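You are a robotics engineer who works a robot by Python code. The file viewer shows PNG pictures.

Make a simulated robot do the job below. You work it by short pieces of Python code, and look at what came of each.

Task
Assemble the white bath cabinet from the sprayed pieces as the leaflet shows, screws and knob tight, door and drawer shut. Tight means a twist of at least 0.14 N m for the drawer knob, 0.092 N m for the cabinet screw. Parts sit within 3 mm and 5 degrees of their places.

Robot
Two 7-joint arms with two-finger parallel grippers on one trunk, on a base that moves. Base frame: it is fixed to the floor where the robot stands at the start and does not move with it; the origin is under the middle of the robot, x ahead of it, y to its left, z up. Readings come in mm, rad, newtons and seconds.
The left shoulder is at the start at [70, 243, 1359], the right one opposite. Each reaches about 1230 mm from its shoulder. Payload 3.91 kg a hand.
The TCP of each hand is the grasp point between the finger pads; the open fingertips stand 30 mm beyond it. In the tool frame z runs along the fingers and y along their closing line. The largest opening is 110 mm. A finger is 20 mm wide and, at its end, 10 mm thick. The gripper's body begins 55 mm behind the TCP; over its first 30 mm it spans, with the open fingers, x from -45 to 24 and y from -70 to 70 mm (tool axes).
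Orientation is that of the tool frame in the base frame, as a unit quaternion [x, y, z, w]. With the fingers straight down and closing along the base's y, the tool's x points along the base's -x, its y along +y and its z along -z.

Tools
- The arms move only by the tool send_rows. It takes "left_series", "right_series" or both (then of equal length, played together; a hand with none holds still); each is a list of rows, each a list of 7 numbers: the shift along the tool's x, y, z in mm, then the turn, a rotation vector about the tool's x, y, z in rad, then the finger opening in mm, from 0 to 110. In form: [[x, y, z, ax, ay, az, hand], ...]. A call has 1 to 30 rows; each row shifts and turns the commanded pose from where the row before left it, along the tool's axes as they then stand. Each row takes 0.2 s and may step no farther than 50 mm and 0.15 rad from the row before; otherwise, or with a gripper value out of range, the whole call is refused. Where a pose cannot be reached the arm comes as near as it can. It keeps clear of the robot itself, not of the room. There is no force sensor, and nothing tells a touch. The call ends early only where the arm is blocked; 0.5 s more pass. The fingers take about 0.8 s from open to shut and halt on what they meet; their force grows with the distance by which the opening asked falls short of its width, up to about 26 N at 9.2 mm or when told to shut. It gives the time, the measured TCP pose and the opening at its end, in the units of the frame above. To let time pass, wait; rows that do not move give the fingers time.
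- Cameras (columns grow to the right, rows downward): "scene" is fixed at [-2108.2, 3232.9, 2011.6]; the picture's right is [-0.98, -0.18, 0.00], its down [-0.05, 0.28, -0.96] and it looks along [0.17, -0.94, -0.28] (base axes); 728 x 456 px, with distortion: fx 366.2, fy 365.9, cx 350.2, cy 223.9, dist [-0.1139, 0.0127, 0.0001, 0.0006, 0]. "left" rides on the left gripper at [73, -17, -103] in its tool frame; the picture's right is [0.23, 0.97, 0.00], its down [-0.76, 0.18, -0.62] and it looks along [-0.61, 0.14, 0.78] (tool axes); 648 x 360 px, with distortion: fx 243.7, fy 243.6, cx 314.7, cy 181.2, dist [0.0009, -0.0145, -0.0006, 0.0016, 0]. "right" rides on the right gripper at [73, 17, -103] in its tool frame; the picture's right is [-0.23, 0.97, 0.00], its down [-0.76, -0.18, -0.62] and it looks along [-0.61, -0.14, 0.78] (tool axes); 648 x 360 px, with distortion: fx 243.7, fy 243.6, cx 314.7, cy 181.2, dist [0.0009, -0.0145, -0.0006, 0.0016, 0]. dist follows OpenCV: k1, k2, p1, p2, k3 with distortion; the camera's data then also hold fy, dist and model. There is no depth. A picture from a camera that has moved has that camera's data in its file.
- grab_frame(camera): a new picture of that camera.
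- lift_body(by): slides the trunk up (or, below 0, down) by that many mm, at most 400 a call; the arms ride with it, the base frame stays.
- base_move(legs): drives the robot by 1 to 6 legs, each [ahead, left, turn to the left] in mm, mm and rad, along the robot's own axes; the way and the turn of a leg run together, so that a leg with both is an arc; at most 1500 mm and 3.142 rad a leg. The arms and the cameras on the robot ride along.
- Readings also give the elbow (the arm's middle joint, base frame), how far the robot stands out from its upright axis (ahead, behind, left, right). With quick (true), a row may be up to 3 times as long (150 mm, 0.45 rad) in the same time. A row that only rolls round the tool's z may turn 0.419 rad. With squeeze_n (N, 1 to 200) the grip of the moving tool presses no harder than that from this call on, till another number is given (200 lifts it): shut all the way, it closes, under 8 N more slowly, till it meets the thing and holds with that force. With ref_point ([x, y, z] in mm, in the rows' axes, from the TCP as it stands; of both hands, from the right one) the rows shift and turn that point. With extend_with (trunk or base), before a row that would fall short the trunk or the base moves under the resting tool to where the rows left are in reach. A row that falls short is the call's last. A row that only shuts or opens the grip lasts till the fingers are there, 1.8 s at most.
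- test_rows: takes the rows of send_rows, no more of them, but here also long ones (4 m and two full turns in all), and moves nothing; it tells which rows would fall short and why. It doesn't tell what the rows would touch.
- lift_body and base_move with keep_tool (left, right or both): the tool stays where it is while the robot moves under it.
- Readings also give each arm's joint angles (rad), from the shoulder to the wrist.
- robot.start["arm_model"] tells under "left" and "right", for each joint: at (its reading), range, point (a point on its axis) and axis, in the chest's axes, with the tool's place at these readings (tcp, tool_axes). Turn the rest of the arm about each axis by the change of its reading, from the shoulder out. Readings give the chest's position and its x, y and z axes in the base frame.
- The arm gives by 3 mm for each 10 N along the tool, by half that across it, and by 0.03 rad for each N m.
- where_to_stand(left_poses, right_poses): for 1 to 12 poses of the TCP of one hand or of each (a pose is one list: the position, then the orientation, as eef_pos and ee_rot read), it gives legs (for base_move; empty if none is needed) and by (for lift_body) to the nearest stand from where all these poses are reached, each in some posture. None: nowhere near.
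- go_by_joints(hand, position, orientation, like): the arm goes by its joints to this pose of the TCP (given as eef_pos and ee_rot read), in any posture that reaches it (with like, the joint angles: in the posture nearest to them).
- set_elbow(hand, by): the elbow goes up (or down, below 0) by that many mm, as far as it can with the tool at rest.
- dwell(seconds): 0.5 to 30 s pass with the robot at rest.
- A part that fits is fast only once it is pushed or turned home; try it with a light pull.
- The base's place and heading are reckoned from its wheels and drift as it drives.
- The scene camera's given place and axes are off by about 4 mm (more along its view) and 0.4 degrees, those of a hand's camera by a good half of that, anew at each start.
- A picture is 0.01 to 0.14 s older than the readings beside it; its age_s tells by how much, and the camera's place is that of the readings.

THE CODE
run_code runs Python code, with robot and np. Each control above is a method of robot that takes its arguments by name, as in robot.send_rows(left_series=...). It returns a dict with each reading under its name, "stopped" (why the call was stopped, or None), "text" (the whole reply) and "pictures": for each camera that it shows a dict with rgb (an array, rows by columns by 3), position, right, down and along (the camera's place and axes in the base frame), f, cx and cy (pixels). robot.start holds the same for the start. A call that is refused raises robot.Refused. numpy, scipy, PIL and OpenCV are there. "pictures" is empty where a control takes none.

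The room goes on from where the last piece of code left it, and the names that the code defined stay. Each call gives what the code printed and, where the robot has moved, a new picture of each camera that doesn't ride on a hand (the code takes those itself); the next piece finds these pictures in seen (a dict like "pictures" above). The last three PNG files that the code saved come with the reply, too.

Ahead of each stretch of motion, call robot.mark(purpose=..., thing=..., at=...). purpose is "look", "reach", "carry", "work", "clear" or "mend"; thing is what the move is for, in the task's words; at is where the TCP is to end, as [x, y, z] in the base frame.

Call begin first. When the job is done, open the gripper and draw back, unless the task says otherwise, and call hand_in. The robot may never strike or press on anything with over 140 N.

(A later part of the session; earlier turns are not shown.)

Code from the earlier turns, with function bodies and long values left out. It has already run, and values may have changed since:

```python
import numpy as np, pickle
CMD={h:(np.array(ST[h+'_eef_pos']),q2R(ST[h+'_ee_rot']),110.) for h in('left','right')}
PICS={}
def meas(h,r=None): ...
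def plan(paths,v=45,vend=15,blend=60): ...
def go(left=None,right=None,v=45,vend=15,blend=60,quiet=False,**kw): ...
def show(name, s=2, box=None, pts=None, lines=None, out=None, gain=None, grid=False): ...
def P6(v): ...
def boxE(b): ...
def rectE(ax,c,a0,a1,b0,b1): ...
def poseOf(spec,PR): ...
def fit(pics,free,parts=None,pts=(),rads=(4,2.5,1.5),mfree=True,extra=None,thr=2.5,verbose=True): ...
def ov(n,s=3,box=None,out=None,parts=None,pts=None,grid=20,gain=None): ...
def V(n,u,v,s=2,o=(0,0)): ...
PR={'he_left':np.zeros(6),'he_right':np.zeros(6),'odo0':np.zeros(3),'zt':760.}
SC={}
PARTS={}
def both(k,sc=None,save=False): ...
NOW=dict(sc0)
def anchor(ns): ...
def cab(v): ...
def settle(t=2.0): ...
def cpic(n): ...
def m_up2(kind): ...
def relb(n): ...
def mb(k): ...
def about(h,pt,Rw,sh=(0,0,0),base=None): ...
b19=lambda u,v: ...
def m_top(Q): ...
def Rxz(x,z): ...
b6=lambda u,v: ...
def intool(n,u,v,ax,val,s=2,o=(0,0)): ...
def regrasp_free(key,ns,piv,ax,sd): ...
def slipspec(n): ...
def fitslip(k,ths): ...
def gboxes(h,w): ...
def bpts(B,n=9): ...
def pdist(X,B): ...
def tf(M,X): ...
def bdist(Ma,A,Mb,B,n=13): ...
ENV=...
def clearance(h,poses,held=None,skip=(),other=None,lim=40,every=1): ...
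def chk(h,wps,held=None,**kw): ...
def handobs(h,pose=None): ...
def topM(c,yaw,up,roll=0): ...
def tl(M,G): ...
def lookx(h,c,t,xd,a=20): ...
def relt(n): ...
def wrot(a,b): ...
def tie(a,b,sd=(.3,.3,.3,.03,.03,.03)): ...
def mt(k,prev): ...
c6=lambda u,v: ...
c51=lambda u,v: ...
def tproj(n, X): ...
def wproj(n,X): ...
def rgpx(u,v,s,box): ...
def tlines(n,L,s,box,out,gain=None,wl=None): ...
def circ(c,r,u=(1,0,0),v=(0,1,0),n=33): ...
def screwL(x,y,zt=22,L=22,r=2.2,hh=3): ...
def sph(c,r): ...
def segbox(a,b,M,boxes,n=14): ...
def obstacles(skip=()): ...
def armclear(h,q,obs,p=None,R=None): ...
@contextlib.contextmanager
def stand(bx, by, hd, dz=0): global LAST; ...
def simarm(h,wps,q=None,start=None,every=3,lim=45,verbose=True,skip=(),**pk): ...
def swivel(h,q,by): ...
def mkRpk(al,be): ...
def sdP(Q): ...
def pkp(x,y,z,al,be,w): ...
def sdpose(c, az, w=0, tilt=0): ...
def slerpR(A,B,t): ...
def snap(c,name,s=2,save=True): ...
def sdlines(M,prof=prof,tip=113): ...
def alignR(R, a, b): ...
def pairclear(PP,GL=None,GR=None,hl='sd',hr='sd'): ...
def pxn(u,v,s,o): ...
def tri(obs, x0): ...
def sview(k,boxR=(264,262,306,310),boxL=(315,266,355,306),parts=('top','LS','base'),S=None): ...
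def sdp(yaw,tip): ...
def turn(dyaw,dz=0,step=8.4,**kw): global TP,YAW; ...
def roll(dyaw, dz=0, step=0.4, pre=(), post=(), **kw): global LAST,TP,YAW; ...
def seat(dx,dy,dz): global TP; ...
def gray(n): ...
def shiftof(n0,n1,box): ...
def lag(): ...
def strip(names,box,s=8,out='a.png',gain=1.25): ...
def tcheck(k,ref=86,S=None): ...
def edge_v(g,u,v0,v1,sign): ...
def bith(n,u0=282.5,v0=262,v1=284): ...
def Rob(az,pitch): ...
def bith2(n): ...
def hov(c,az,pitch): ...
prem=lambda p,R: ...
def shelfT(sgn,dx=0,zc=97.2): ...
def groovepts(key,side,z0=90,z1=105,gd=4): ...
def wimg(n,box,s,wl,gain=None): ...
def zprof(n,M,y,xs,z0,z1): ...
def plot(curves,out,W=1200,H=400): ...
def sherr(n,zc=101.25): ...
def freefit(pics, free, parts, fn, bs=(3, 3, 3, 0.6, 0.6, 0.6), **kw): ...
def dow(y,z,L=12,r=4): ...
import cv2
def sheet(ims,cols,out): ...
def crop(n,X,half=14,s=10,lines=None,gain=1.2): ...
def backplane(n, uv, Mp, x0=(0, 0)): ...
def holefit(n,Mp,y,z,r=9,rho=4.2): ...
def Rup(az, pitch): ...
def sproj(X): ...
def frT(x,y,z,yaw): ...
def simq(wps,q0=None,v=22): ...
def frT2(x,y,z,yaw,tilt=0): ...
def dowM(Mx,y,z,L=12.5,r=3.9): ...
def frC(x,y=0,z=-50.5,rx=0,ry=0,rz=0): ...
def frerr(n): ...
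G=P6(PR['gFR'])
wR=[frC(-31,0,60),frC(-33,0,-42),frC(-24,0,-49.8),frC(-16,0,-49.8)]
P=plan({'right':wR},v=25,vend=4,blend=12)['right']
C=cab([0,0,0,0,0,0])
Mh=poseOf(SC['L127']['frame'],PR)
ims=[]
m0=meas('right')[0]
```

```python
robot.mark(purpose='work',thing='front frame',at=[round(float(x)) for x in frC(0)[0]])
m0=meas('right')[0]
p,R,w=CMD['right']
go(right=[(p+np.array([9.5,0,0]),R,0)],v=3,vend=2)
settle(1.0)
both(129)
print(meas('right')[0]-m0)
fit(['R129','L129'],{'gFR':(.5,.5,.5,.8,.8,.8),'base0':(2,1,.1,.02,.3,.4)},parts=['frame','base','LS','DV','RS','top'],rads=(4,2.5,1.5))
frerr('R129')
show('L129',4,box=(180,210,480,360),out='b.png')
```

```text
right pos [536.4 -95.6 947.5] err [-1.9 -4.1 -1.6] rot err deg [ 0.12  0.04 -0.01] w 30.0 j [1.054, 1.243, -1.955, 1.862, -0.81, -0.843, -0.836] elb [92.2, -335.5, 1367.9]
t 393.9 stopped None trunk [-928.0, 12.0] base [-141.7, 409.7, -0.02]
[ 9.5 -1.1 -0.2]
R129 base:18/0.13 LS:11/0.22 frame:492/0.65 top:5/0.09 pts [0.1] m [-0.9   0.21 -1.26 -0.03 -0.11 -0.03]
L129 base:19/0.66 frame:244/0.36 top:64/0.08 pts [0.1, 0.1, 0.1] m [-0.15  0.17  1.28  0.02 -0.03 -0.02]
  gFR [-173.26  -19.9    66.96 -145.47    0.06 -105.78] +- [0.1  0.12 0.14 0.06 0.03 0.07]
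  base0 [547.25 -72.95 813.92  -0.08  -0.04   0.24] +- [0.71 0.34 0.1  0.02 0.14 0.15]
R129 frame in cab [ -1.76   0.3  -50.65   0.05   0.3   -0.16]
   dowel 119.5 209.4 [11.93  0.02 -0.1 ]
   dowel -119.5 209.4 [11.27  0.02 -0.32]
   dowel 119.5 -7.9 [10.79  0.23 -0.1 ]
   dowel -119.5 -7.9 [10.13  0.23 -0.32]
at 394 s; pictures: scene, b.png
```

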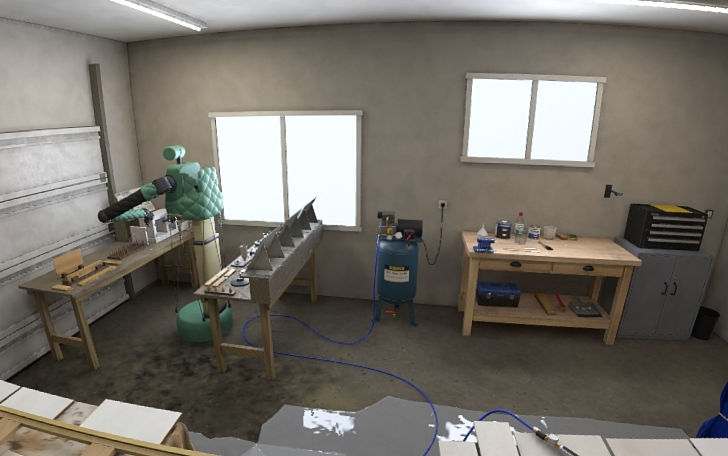

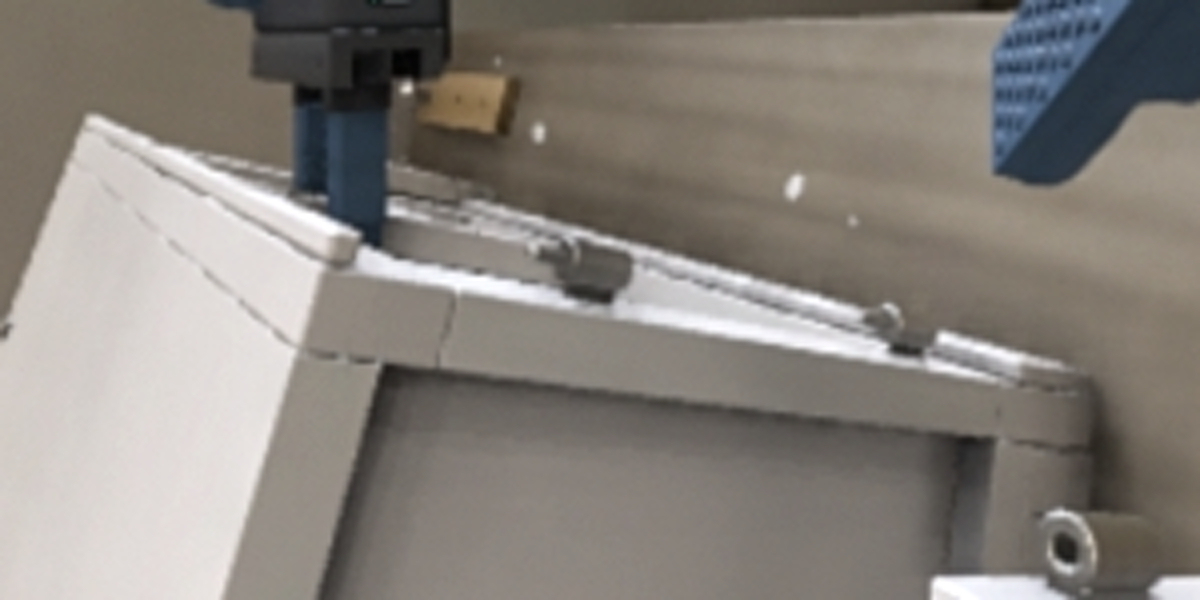

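```python
def shiftbox(n1,n2,box):
    a=np.ascontiguousarray(PICS[n1]['rgb'][::-1,::-1]).astype(np.float32).mean(2); b=np.ascontiguousarray(PICS[n2]['rgb'][::-1,::-1]).astype(np.float32).mean(2)
    x0,y0,x1,y1=box
    t=a[y0:y1,x0:x1]; W=np.array([[1,0,x0],[0,1,y0]],np.float32)
    cc,W=cv2.findTransformECC(t,b,W,cv2.MOTION_TRANSLATION,(3,100,1e-5),None,1)
    return (round(float(W[0,2]-x0),2),round(float(W[1,2]-y0),2),round(cc,3))
for bx in [(174,284,188,298),(436,333,472,354),(282,224,312,240)]:
    print(bx,shiftbox('L128','L129',bx))
robot.mark(purpose='work',thing='front frame',at=[round(float(x)) for x in frC(-3)[0]])
m0=meas('right')[0]
p,R,w=CMD['right']
go(right=[(p+np.array([-5,0,0]),R,0)],v=2.5,vend=2)
settle(1.0)
both(130)
print(meas('right')[0]-m0)
for bx in [(174,284,188,298),(436,333,472,354),(282,224,312,240),(310,266,342,288)]:
    print(bx,shiftbox('L129','L130',bx))
show('L130',4,box=(180,210,480,360),out='b.png')
```

```text
(174, 284, 188, 298) (0.12, 0.5, 0.991)
(436, 333, 472, 354) (0.87, 1.58, 0.962)
(282, 224, 312, 240) (0.1, 0.64, 0.855)
right pos [536.3 -95.6 947.5] err [ 3.  -4.1 -1.6] rot err deg [ 0.12  0.13 -0.01] w 30.0 j [1.052, 1.246, -1.955, 1.866, -0.81, -0.845, -0.838] elb [89.8, -334.4, 1369.6]
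t 394.6 stopped None trunk [-928.0, 12.0] base [-141.7, 409.7, -0.018]
[-0.1  0.   0. ]
(174, 284, 188, 298) (-0.08, -0.57, 0.991)
(436, 333, 472, 354) (-0.67, -2.03, 0.97)
(282, 224, 312, 240) (-0.03, -0.47, 0.99)
(310, 266, 342, 288) (-0.25, -1.34, 0.903)
at 395 s; pictures: scene, b.png
```

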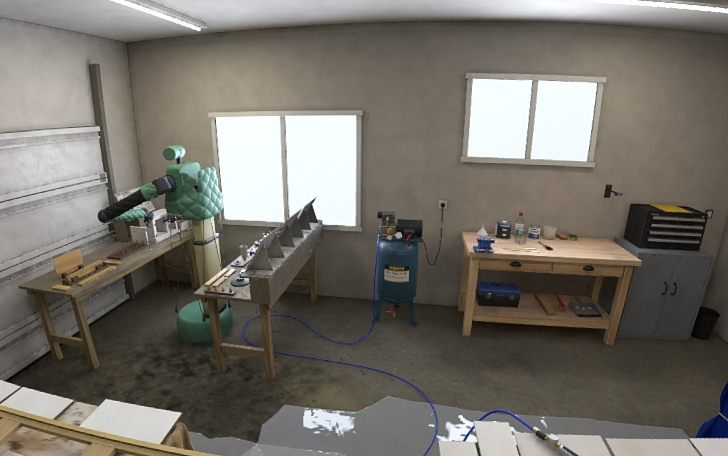

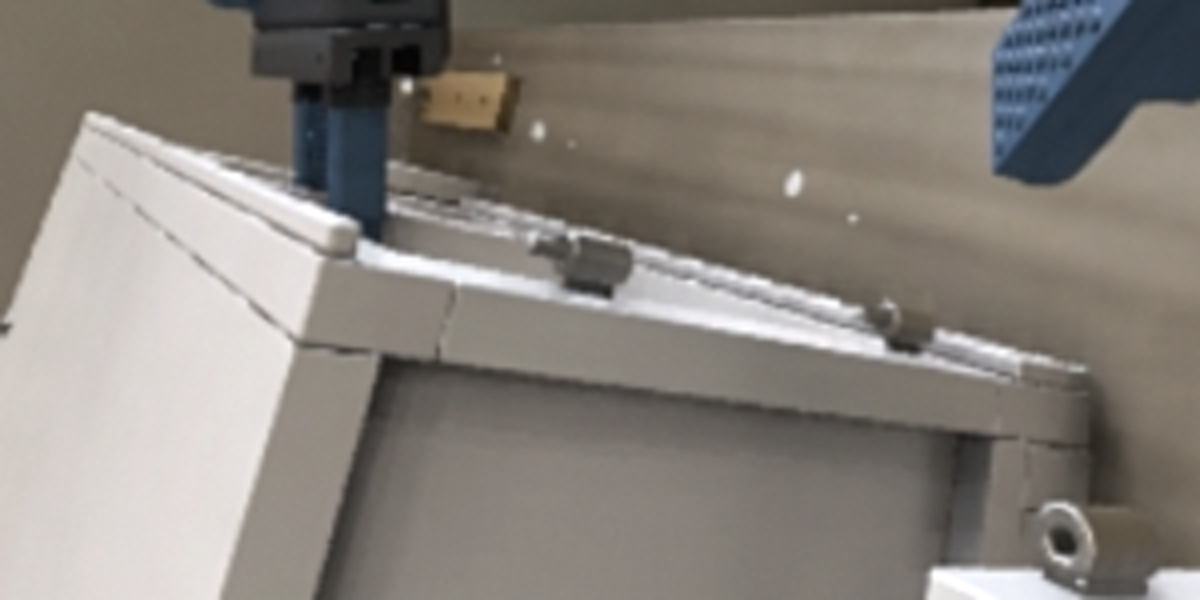

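```python
def seeing(X,dmax=600,rows=(150,360)):
    out=[]
    X=np.atleast_2d(np.array(X,float))
    for n,pc in PICS.items():
        if not (n[0] in 'LR' and n[1:].isdigit()): continue
        try:
            uv=np.array(wproj(n,X)); c=np.array(pc['position']); d=np.linalg.norm(X.mean(0)-c)
            fr=((X-c)@np.array(pc['along'])>0.35*d)
            ok=[bool(fr[i] and 0<uv[i][0]<648 and (rows[0]+20-0.1*0<uv[i][1]<rows[1] or ((uv[i][0]<90 or uv[i][0]>590) and 0<uv[i][1]<360))) for i in range(len(X))]
            if all(ok) and d<dmax: out.append((n,int(d),np.round(c).astype(int).tolist()))
        except Exception as e: pass
    return sorted(out,key=lambda a:a[1])
print(seeing([[512,-302,846],[512,-453,846],[682,-377,830]])[:14])
print(seeing([[456,-438,798]])[:12])
```

```text
[('R129', 354, [461, -112, 1051]), ('R130', 354, [461, -112, 1051]), ('R128', 358, [453, -112, 1051]), ('R127', 363, [442, -111, 1052]), ('R65', 476, [615, -157, 1260]), ('L106', 506, [704, -226, 1305]), ('L105', 508, [600, -182, 1309]), ('R112', 549, [690, -1, 1223])]
[('R61', 153, [382, -364, 910]), ('R60', 164, [381, -365, 925]), ('R52', 184, [385, -322, 922]), ('R53', 184, [385, -322, 922]), ('R51', 223, [384, -323, 975]), ('R128', 412, [453, -112, 1051]), ('R129', 412, [461, -112, 1051]), ('R130', 412, [461, -112, 1051]), ('R6', 423, [446, -190, 1142]), ('R7', 485, [447, -95, 1142]), ('R65', 563, [615, -157, 1260]), ('L105', 589, [600, -182, 1309])]
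at 395 s; pictures: none, as the robot has not moved
```

```python
show('R52',2,out='a.png',grid=True); show('R61',2,out='b.png',grid=True); show('R65',2,out='c.png',grid=True)
print([ (n,np.round(PICS[n]['position']).tolist()) for n in ['R51','R52','R54','R55','R56','R57','R58','R59','R60','R61','R62','R63','R64','R66','R67','R68','R69'] if n in PICS])
```

```text
[('R51', [384.0, -323.0, 975.0]), ('R52', [385.0, -322.0, 922.0]), ('R54', [384.0, -321.0, 911.0]), ('R55', [552.0, -235.0, 1189.0]), ('R56', [553.0, -234.0, 1183.0]), ('R57', [553.0, -234.0, 1171.0]), ('R58', [554.0, -235.0, 1169.0]), ('R59', [553.0, -234.0, 1169.0]), ('R60', [381.0, -365.0, 925.0]), ('R61', [382.0, -364.0, 910.0]), ('R62', [552.0, 126.0, 1182.0]), ('R63', [553.0, 126.0, 1171.0]), ('R64', [553.0, 126.0, 1169.0]), ('R66', [730.0, -424.0, 915.0]), ('R67', [746.0, -420.0, 879.0]), ('R68', [746.0, -421.0, 878.0]), ('R69', [741.0, -421.0, 905.0])]
at 395 s; pictures: a.png, b.png, c.png
```

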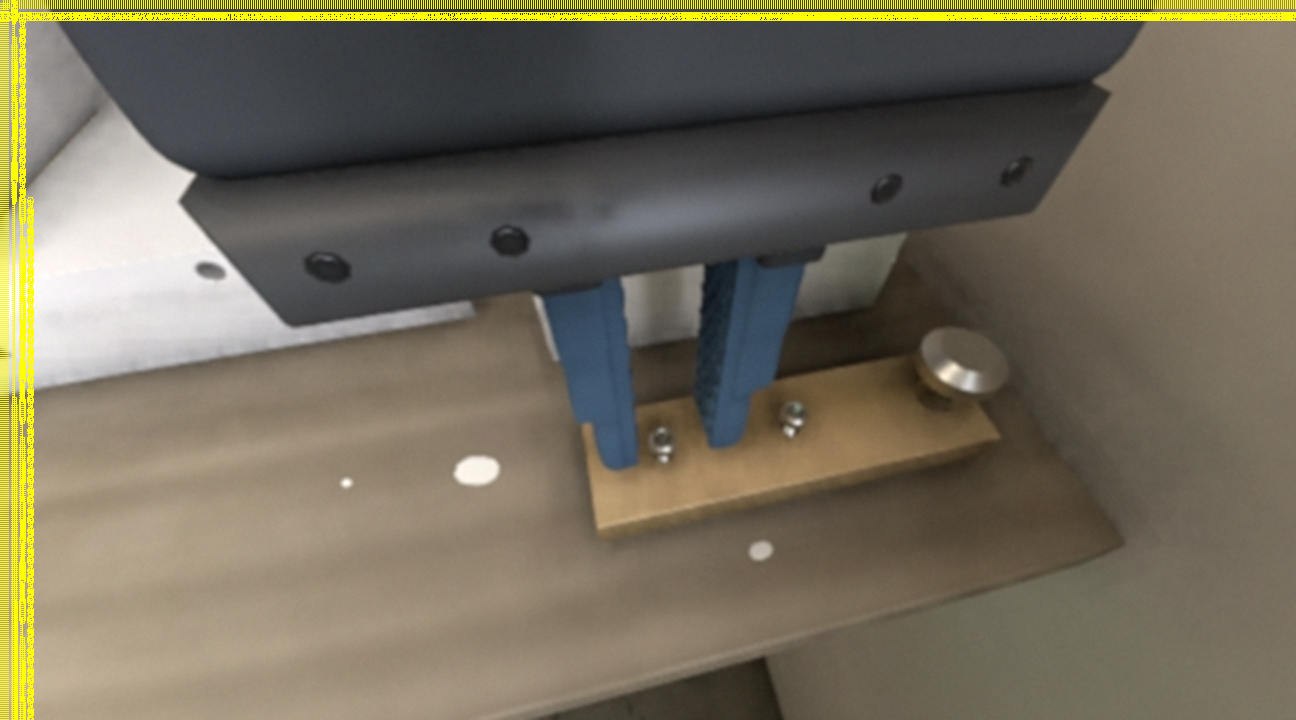

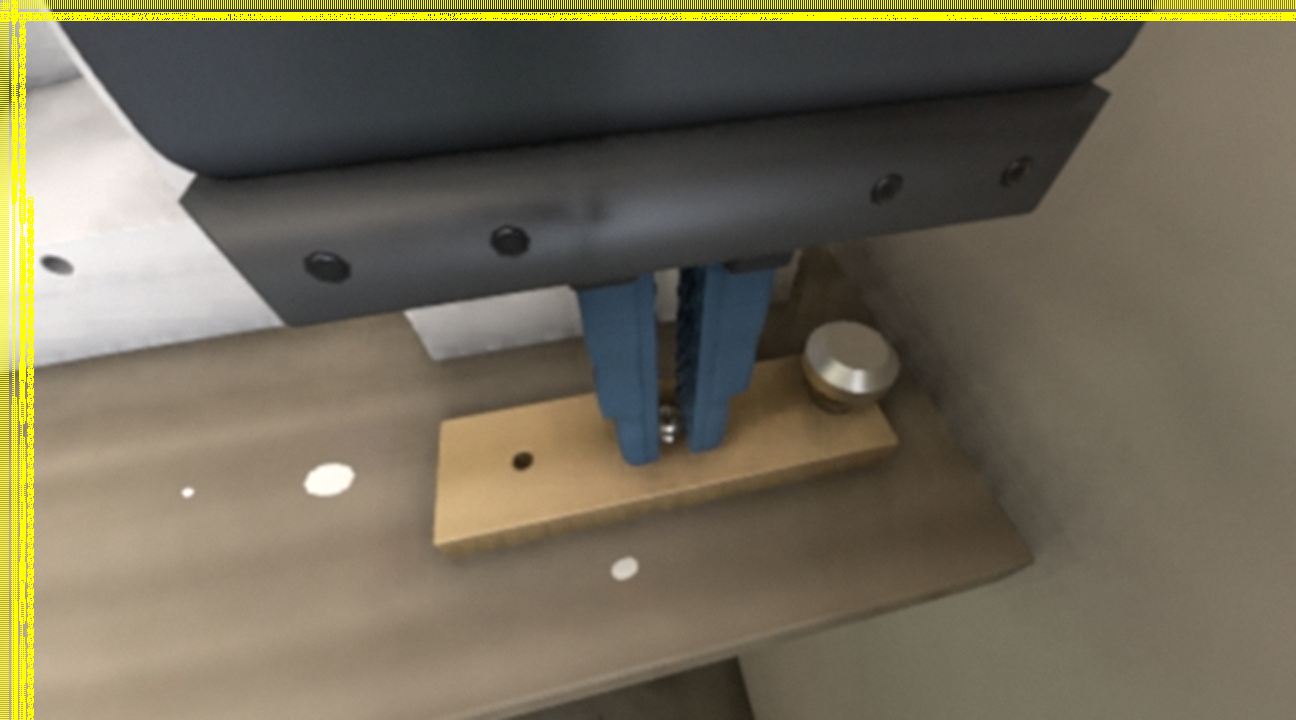

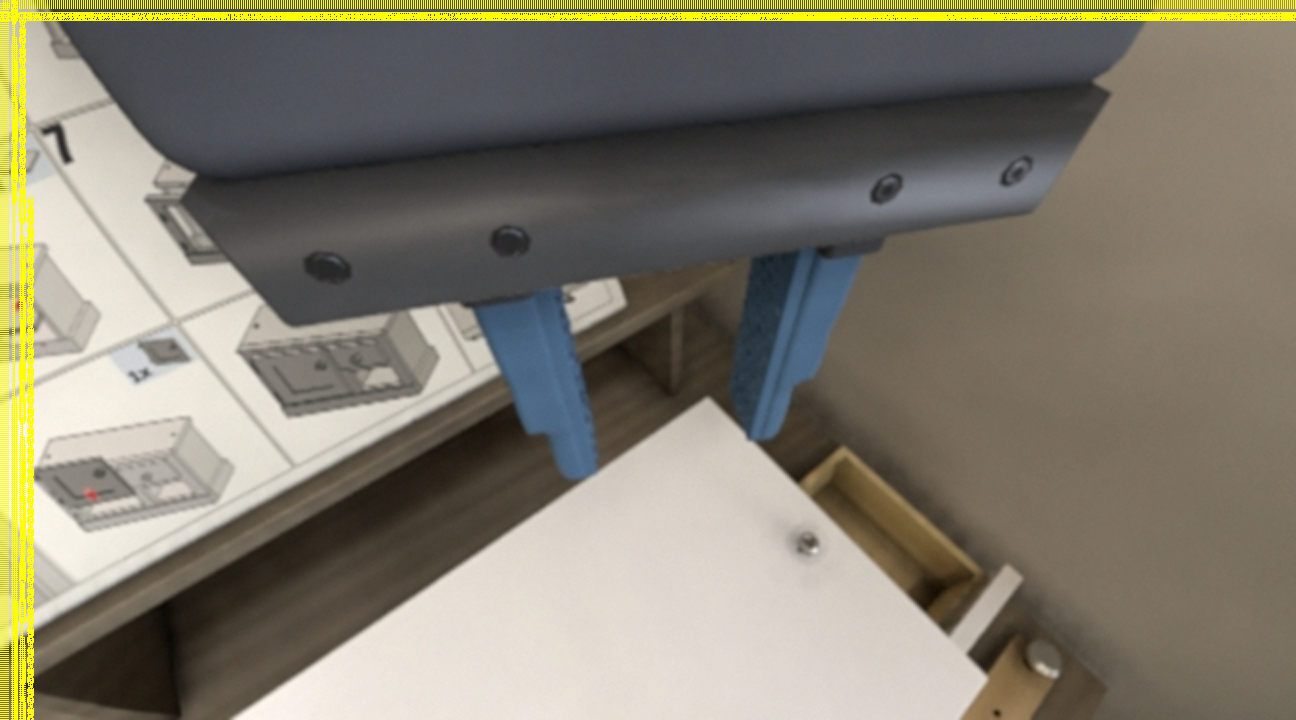

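```python
print(seeing([[512,-377,800]])[:14])
print(seeing([[600,-377,830]])[:14])
print(tri([('R52',(562.5,272),(1,1)),('R61',(516,281),(1,1))],[395,-485,761]))
print(tri([('R52',(481,177),(1,1)),('R61',(425.5,174),(1,1)),('R65',(522,329),(1,1))],[456,-438,798]))
show('R6',2,out='a.png'); show('R3',2,out='b.png') if 'R3' in PICS else None;  show('R4',2,out='c.png') if 'R4' in PICS else None
```

```text
[('R51', 223, [384, -323, 975]), ('R6', 395, [446, -190, 1142]), ('R125', 398, [394, -113, 1074]), ('R29', 427, [547, -76, 1101]), ('R27', 432, [549, -76, 1108]), ('R28', 433, [548, -75, 1109]), ('R26', 436, [551, -73, 1112]), ('R7', 447, [447, -95, 1142]), ('R126', 451, [448, -112, 1159]), ('R65', 520, [615, -157, 1260]), ('L105', 552, [600, -182, 1309]), ('L106', 560, [704, -226, 1305]), ('R112', 593, [690, -1, 1223])]
[('R23', 310, [558, -234, 1102]), ('R22', 318, [559, -235, 1112]), ('R21', 323, [556, -232, 1116]), ('R58', 370, [554, -235, 1169]), ('R59', 370, [553, -234, 1169]), ('R129', 371, [461, -112, 1051]), ('R130', 371, [461, -112, 1051]), ('R57', 372, [553, -234, 1171]), ('R128', 375, [453, -112, 1051]), ('R127', 381, [442, -111, 1052]), ('R56', 383, [553, -234, 1183]), ('R55', 389, [552, -235, 1189]), ('R6', 394, [446, -190, 1142]), ('R29', 408, [547, -76, 1101])]
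(array([ 395.523, -476.341,  764.277]), array([-0. , -0.1,  0. ,  0.1]))
(array([ 457.167, -438.717,  797.869]), array([ 0.3, -0.6, -0.4,  0.7,  0.3, -0.5]))
at 395 s; pictures: a.png, b.png, c.png
```

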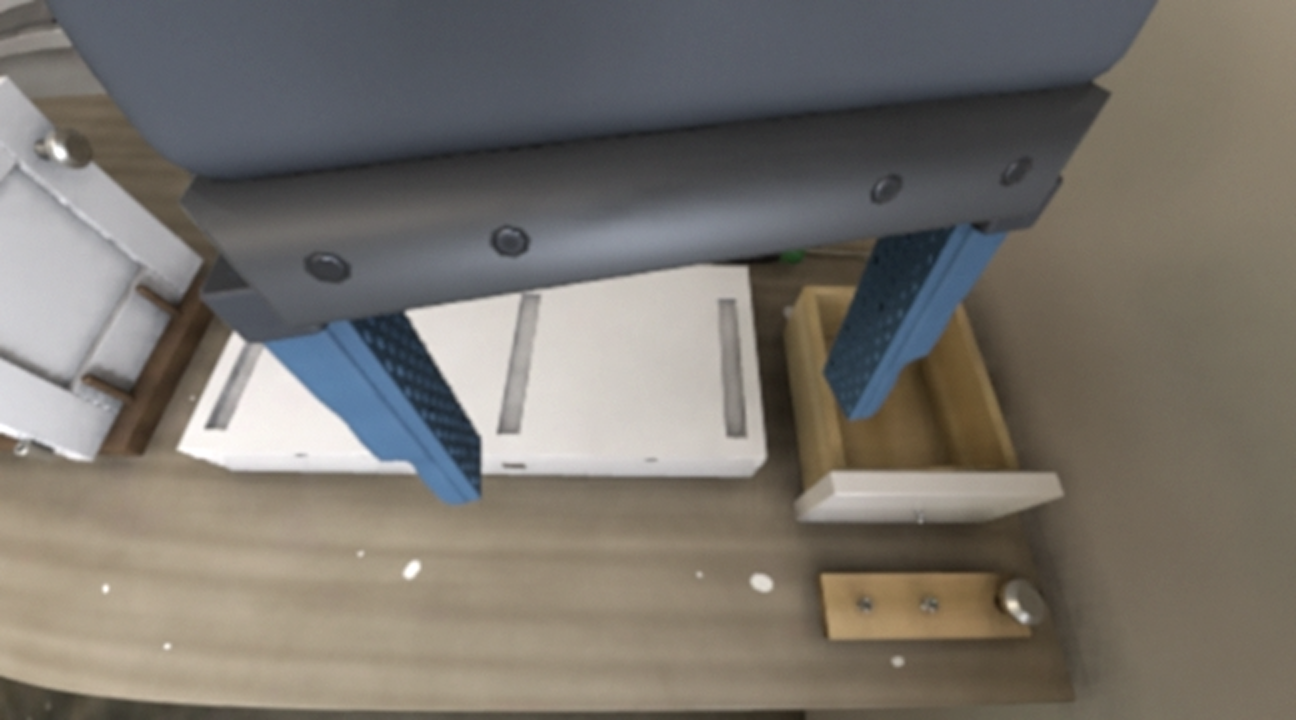

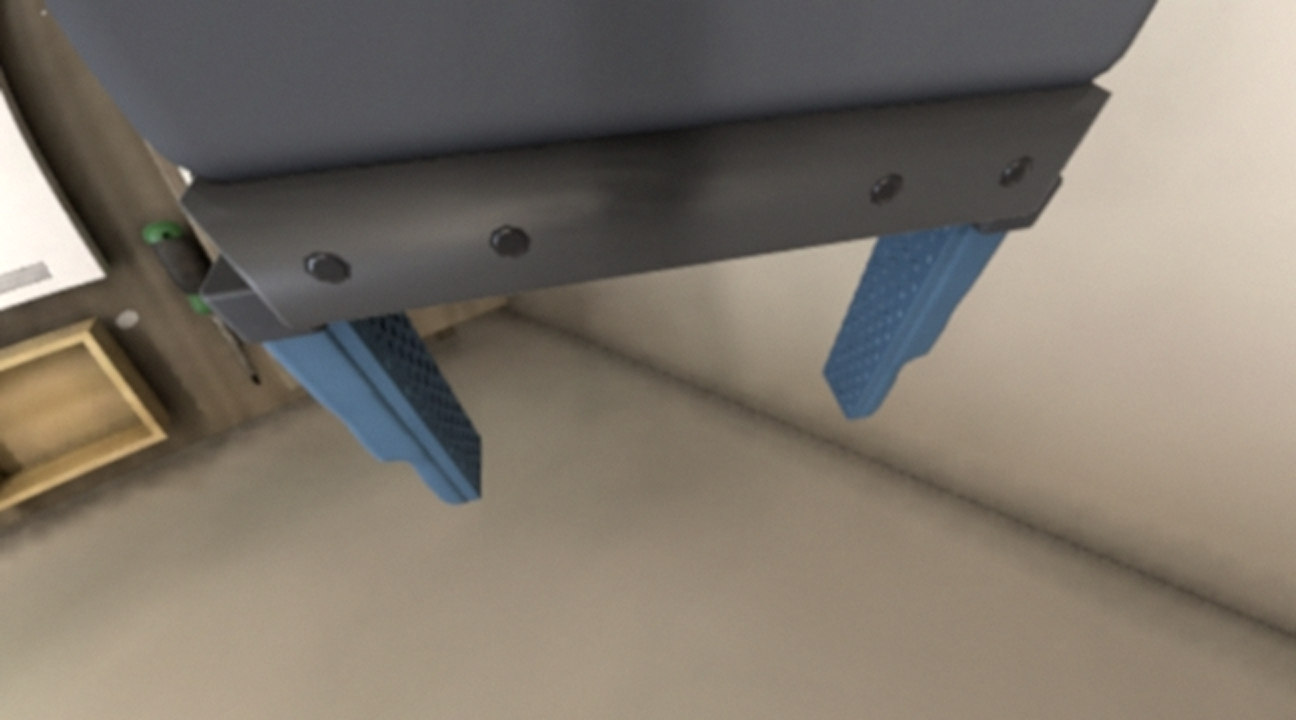

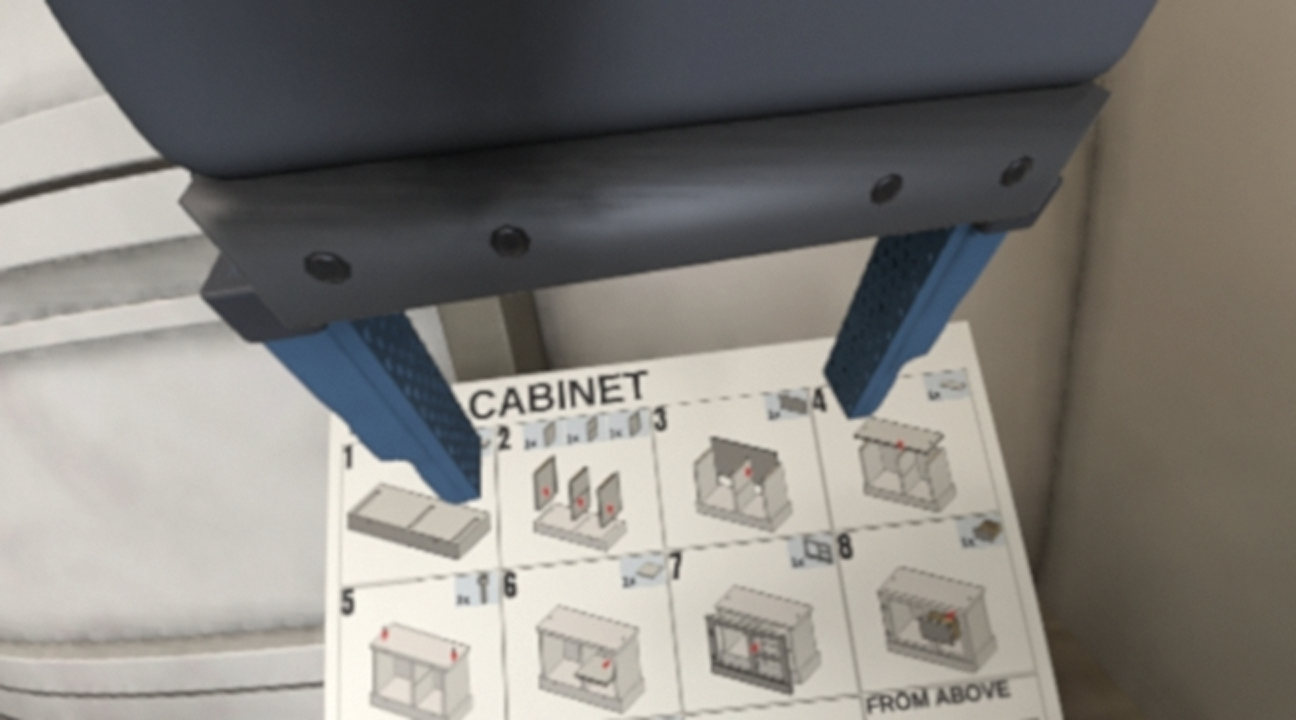

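```python
h=PARTS['holder'](PR)
print(len(h)); print(h[0]); print(type(h[1]),len(h[1]),h[1][:2])
for a in h[2:]: print(a)
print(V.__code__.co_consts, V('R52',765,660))
for n,uvs in [('R52',[(766,662),(777,716)]),('R61',[(739,662),(750,716)]),('R6',[(806,714)])]:
    for u,v in uvs:
        Mz=np.eye(4); Mz[:3,:3]=np.array([[0,1,0],[0,0,1],[1,0,0]],float)
        print(n,np.round(backplane(n,(u/2,v/2),Mz,(200,-490)),1))
print(SC['R6'].keys(), SC['R125'].keys())
show('R22',2,out='a.png'); show('R51',2,out='b.png'); show('R7',2,out='c.png')
```

```text
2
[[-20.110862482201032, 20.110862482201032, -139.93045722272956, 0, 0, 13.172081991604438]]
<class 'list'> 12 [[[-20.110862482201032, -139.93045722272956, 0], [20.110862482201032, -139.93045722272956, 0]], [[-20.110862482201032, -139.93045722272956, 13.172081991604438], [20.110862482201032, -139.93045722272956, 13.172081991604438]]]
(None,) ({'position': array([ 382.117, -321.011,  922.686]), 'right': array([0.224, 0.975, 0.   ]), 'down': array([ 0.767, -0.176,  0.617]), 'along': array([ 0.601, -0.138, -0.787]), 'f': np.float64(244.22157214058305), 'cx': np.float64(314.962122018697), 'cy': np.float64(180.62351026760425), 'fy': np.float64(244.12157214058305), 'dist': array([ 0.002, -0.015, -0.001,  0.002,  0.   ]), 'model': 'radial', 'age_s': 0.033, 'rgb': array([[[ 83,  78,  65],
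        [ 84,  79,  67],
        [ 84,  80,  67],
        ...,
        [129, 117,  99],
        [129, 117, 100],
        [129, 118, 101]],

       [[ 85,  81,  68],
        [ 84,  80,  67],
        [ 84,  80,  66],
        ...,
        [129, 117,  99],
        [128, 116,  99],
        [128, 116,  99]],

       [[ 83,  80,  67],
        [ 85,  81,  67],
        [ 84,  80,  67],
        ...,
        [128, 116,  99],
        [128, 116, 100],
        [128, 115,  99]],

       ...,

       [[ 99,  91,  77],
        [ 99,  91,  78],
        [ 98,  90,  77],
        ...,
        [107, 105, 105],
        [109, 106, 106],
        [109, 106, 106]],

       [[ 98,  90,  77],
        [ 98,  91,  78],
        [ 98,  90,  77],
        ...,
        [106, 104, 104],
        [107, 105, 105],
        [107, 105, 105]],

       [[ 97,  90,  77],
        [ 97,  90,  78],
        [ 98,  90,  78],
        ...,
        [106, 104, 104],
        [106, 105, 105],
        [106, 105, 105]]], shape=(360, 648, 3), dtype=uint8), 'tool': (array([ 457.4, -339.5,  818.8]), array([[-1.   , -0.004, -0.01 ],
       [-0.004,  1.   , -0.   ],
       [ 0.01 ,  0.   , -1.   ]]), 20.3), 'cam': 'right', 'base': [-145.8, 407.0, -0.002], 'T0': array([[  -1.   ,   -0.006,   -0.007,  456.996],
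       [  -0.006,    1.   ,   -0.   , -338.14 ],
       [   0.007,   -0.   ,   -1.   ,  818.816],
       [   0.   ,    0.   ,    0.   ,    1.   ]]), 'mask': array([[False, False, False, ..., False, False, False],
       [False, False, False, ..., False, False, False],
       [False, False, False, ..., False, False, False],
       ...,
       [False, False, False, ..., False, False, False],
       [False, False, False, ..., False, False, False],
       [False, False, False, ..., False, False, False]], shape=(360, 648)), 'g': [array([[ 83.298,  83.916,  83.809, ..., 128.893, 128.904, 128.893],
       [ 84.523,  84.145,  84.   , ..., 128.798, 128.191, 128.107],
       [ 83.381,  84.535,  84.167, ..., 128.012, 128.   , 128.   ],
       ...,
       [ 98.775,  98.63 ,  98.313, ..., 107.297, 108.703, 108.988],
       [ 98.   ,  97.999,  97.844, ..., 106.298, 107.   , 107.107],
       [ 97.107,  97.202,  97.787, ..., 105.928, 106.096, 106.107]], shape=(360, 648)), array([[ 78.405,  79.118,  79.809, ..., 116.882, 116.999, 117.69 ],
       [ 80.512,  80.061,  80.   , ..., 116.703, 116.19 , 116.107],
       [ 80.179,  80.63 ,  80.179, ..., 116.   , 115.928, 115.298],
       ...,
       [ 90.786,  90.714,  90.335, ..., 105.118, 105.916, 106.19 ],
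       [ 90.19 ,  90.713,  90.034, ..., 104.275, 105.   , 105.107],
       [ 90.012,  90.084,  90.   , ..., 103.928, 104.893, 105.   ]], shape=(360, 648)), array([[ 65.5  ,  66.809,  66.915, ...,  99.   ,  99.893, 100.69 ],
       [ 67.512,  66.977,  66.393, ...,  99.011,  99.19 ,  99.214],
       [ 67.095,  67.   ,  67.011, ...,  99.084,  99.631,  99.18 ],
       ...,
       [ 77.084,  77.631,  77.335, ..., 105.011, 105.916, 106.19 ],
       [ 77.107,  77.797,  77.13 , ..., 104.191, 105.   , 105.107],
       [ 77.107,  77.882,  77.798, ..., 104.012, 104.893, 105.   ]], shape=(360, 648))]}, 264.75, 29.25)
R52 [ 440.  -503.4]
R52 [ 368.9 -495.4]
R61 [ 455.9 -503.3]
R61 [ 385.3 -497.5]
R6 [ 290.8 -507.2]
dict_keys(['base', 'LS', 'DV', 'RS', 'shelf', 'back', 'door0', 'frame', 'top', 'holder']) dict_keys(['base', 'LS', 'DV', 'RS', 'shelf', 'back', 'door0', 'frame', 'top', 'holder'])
at 395 s; pictures: a.png, b.png, c.png
```

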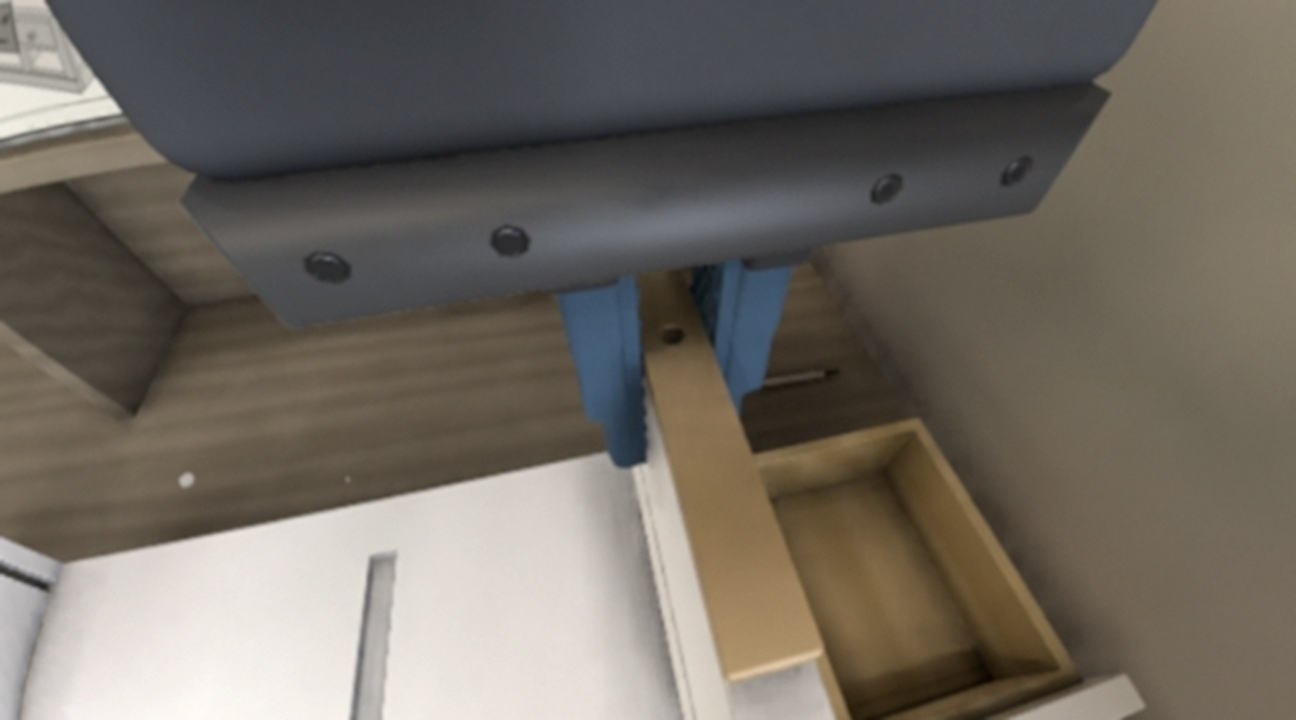

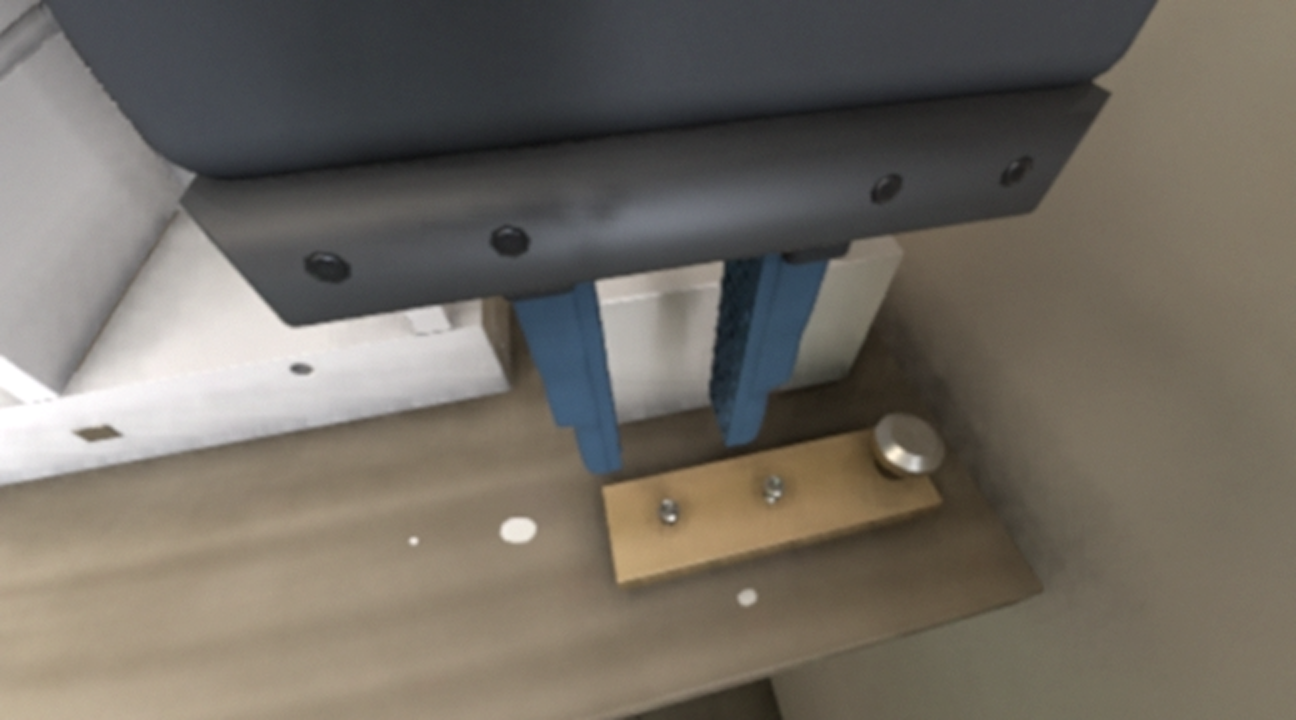

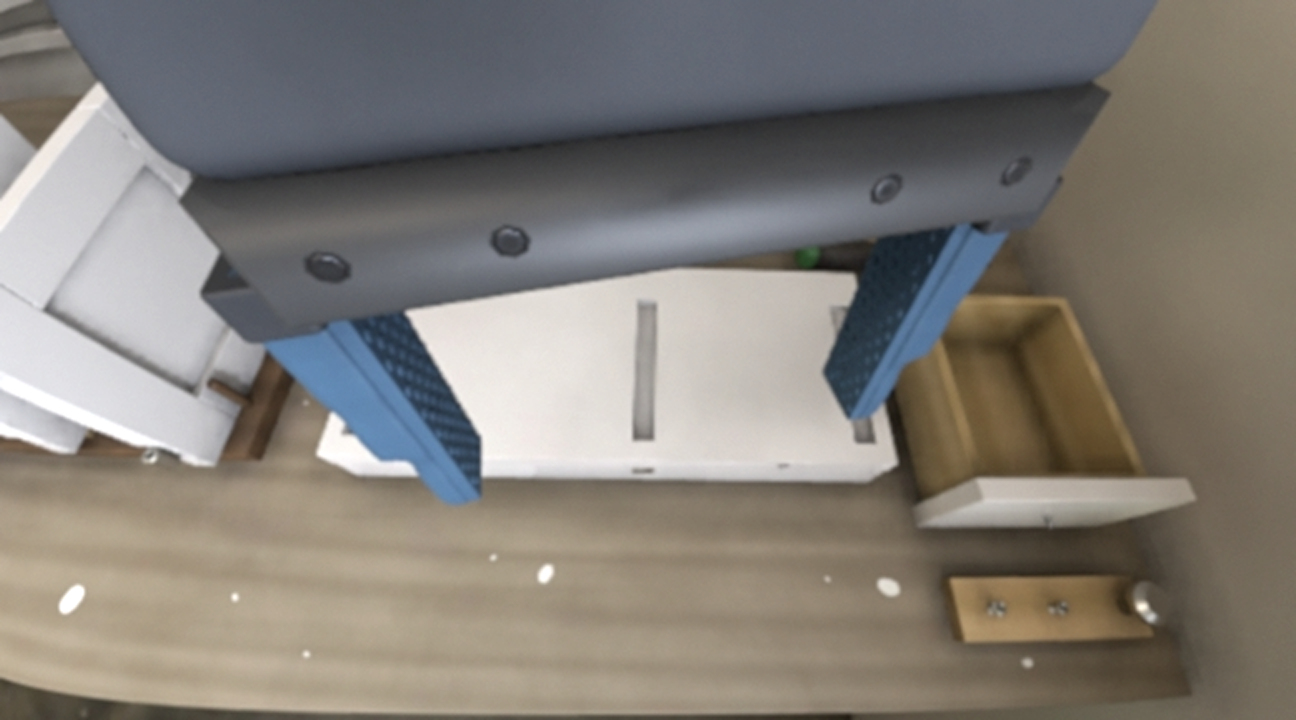

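```python
PR.update(dict(wT=15.,wW=151.,wz0=0.,wz1=85.,wL=155.,wb=123.,wh0=0.,wh1=69.,wt=7.,wf=7.))
PR['DW0']=np.array([527.,-377.3,761.3,0,0,0])
def drawerP(P):
    T_,W_,L_,b_,t_,f_=P['wT'],P['wW']/2,P['wL'],P['wb']/2,P['wt'],P['wf']
    h0,h1=P['wh0'],P['wh1']
    panel=[-T_,0,-W_,W_,P['wz0'],P['wz1']]
    boxes=[panel,[0,L_,b_-t_,b_,h0,h1],[0,L_,-b_,-b_+t_,h0,h1],[L_-f_,L_,-b_,b_,h0,h1],[0,f_,-b_,b_,h0,h1],[0,L_,-b_,b_,h0,h0+6]]
    E=boxE(panel)+boxE([0,L_,-b_,b_,h0,h1])+rectE(2,h1,f_,L_-f_,-b_+t_,b_-t_)
    return boxes,E
PARTS['drawer']=drawerP
NOW['drawer']='DW0'
ENV.pop('drawer',None)
DN=['R6','R7','R21','R22','R23','R51','R52','R61','R65','R3','R125','R26','R29']
for n in DN: SC[n]['drawer']='DW0'
ov('R7',5,box=(440,130,620,280),out='a.png',parts=['drawer']); ov('R22',4,box=(360,190,600,360),out='b.png',parts=['drawer']); ov('R125',5,box=(0,190,200,330),out='c.png',parts=['drawer'])
```

```text
at 395 s; pictures: a.png, b.png, c.png
```

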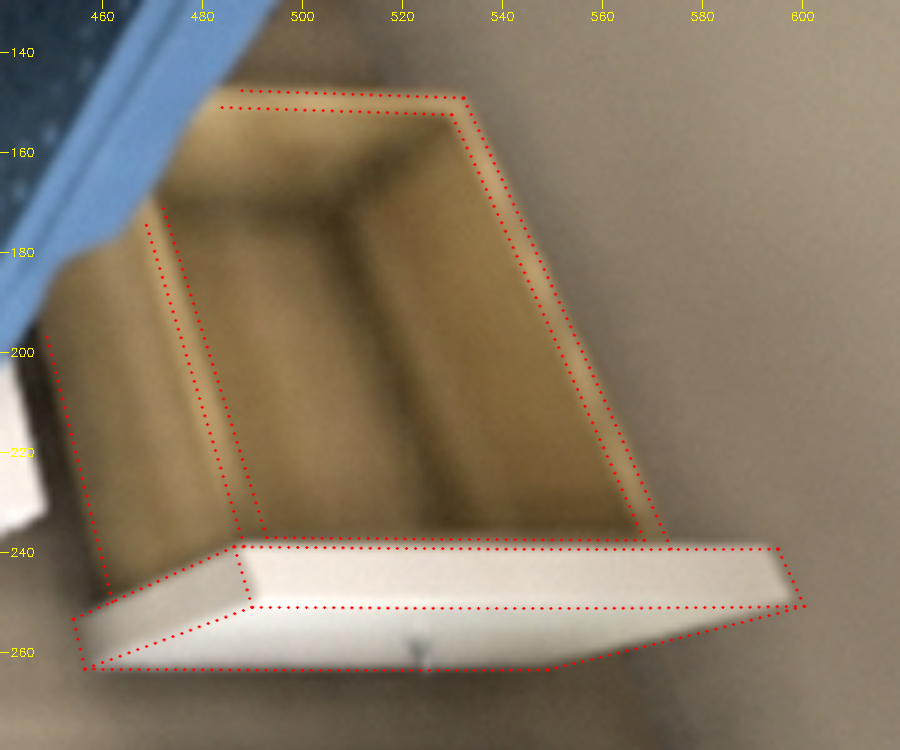

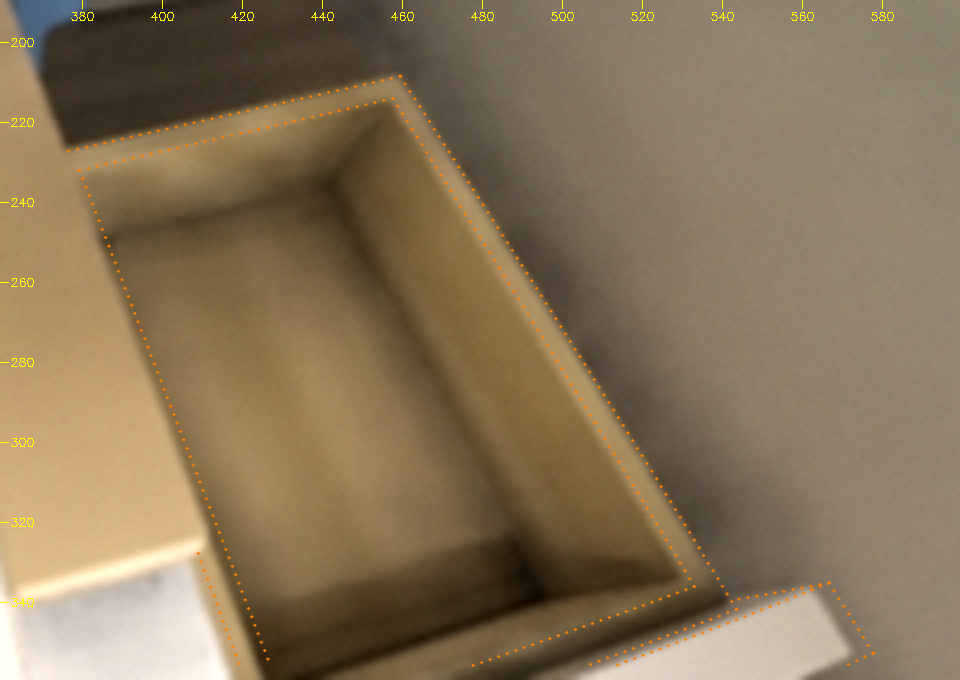

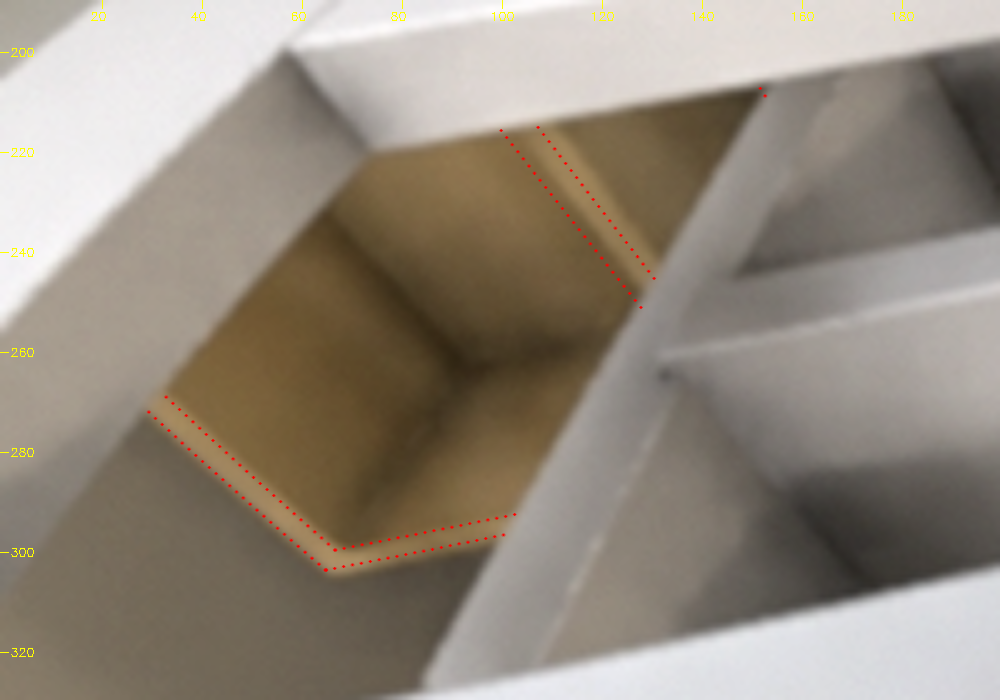

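```python
fit(['R6','R7','R21','R22','R23','R51','R52','R61','R65','R125','R26'],{'DW0':(3,3,.5,.3,.5,1),'wT':2,'wW':3,'wz1':4,'wL':4,'wb':3,'wh1':3,'wh0':3,'wt':2,'wf':2},parts=['drawer'],rads=(4,2.5,1.5),mfree=False)
ov('R7',5,box=(440,130,620,280),out='a.png',parts=['drawer']); ov('R22',4,box=(360,190,600,360),out='b.png',parts=['drawer']); ov('R51',5,box=(280,110,480,230),out='c.png',parts=['drawer'])
```

```text
R6 drawer:223/0.16 pts [0.2, 0.2, 0.2, 0.1, 0.0, 0.0, 0.6] m [-0.72  0.88  1.54 -0.03  0.01  0.02]
R7 drawer:233/0.25 pts [0.1, 0.2, 0.2, 0.2, 0.1, 0.1] m [ 0.29  0.37 -0.74  0.04  0.04 -0.01]
R21 drawer:165/0.68 pts [0.1, 0.1] m [ 0.12 -0.57  0.8   0.02 -0.02  0.1 ]
R22 drawer:154/0.67 pts [0.6] m [ 0.33  0.51  1.79 -0.17  0.06  0.09]
R23 drawer:160/0.27 pts [0.7, 0.5] m [-0.13 -0.24  0.75  0.04  0.06  0.12]
R51 drawer:54/0.16 pts [0.2, 0.2, 0.3] m [-0.07  1.09  0.88 -0.03 -0.15 -0.07]
R52 drawer:32/0.19 pts [0.3, 0.5, 0.3] m [ 0.73 -0.04  0.33 -0.06 -0.04  0.12]
R61 drawer:33/0.23 pts [0.3, 0.4, 0.4] m [ 0.1  -0.12  1.02 -0.07 -0.19  0.06]
R65 drawer:91/0.48 pts [] m [-0.13  0.04 -0.13  0.06 -0.04 -0.01]
R125 drawer:69/0.35 pts [0.1, 0.1, 0.1] m [-0.1   0.75  0.48 -0.09 -0.01 -0.07]
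R26 drawer:134/0.37 pts [0.1] m [-0.13  0.63 -0.1  -0.04  0.05 -0.15]
  DW0 [ 527.6  -375.9   762.5    -0.2    -0.1    -0.14] +- [0.1  0.09 0.2  0.09 0.08 0.04]
  wT 14.59 +- [0.08]
  wW 144.95 +- [0.18]
  wz1 84.66 +- [0.25]
  wL 155.37 +- [0.16]
  wb 126.41 +- [0.28]
  wh1 67.41 +- [0.22]
  wh0 -0.08 +- [0.65]
  wt 7.98 +- [0.16]
  wf 5.19 +- [0.12]
at 395 s; pictures: a.png, b.png, c.png
```

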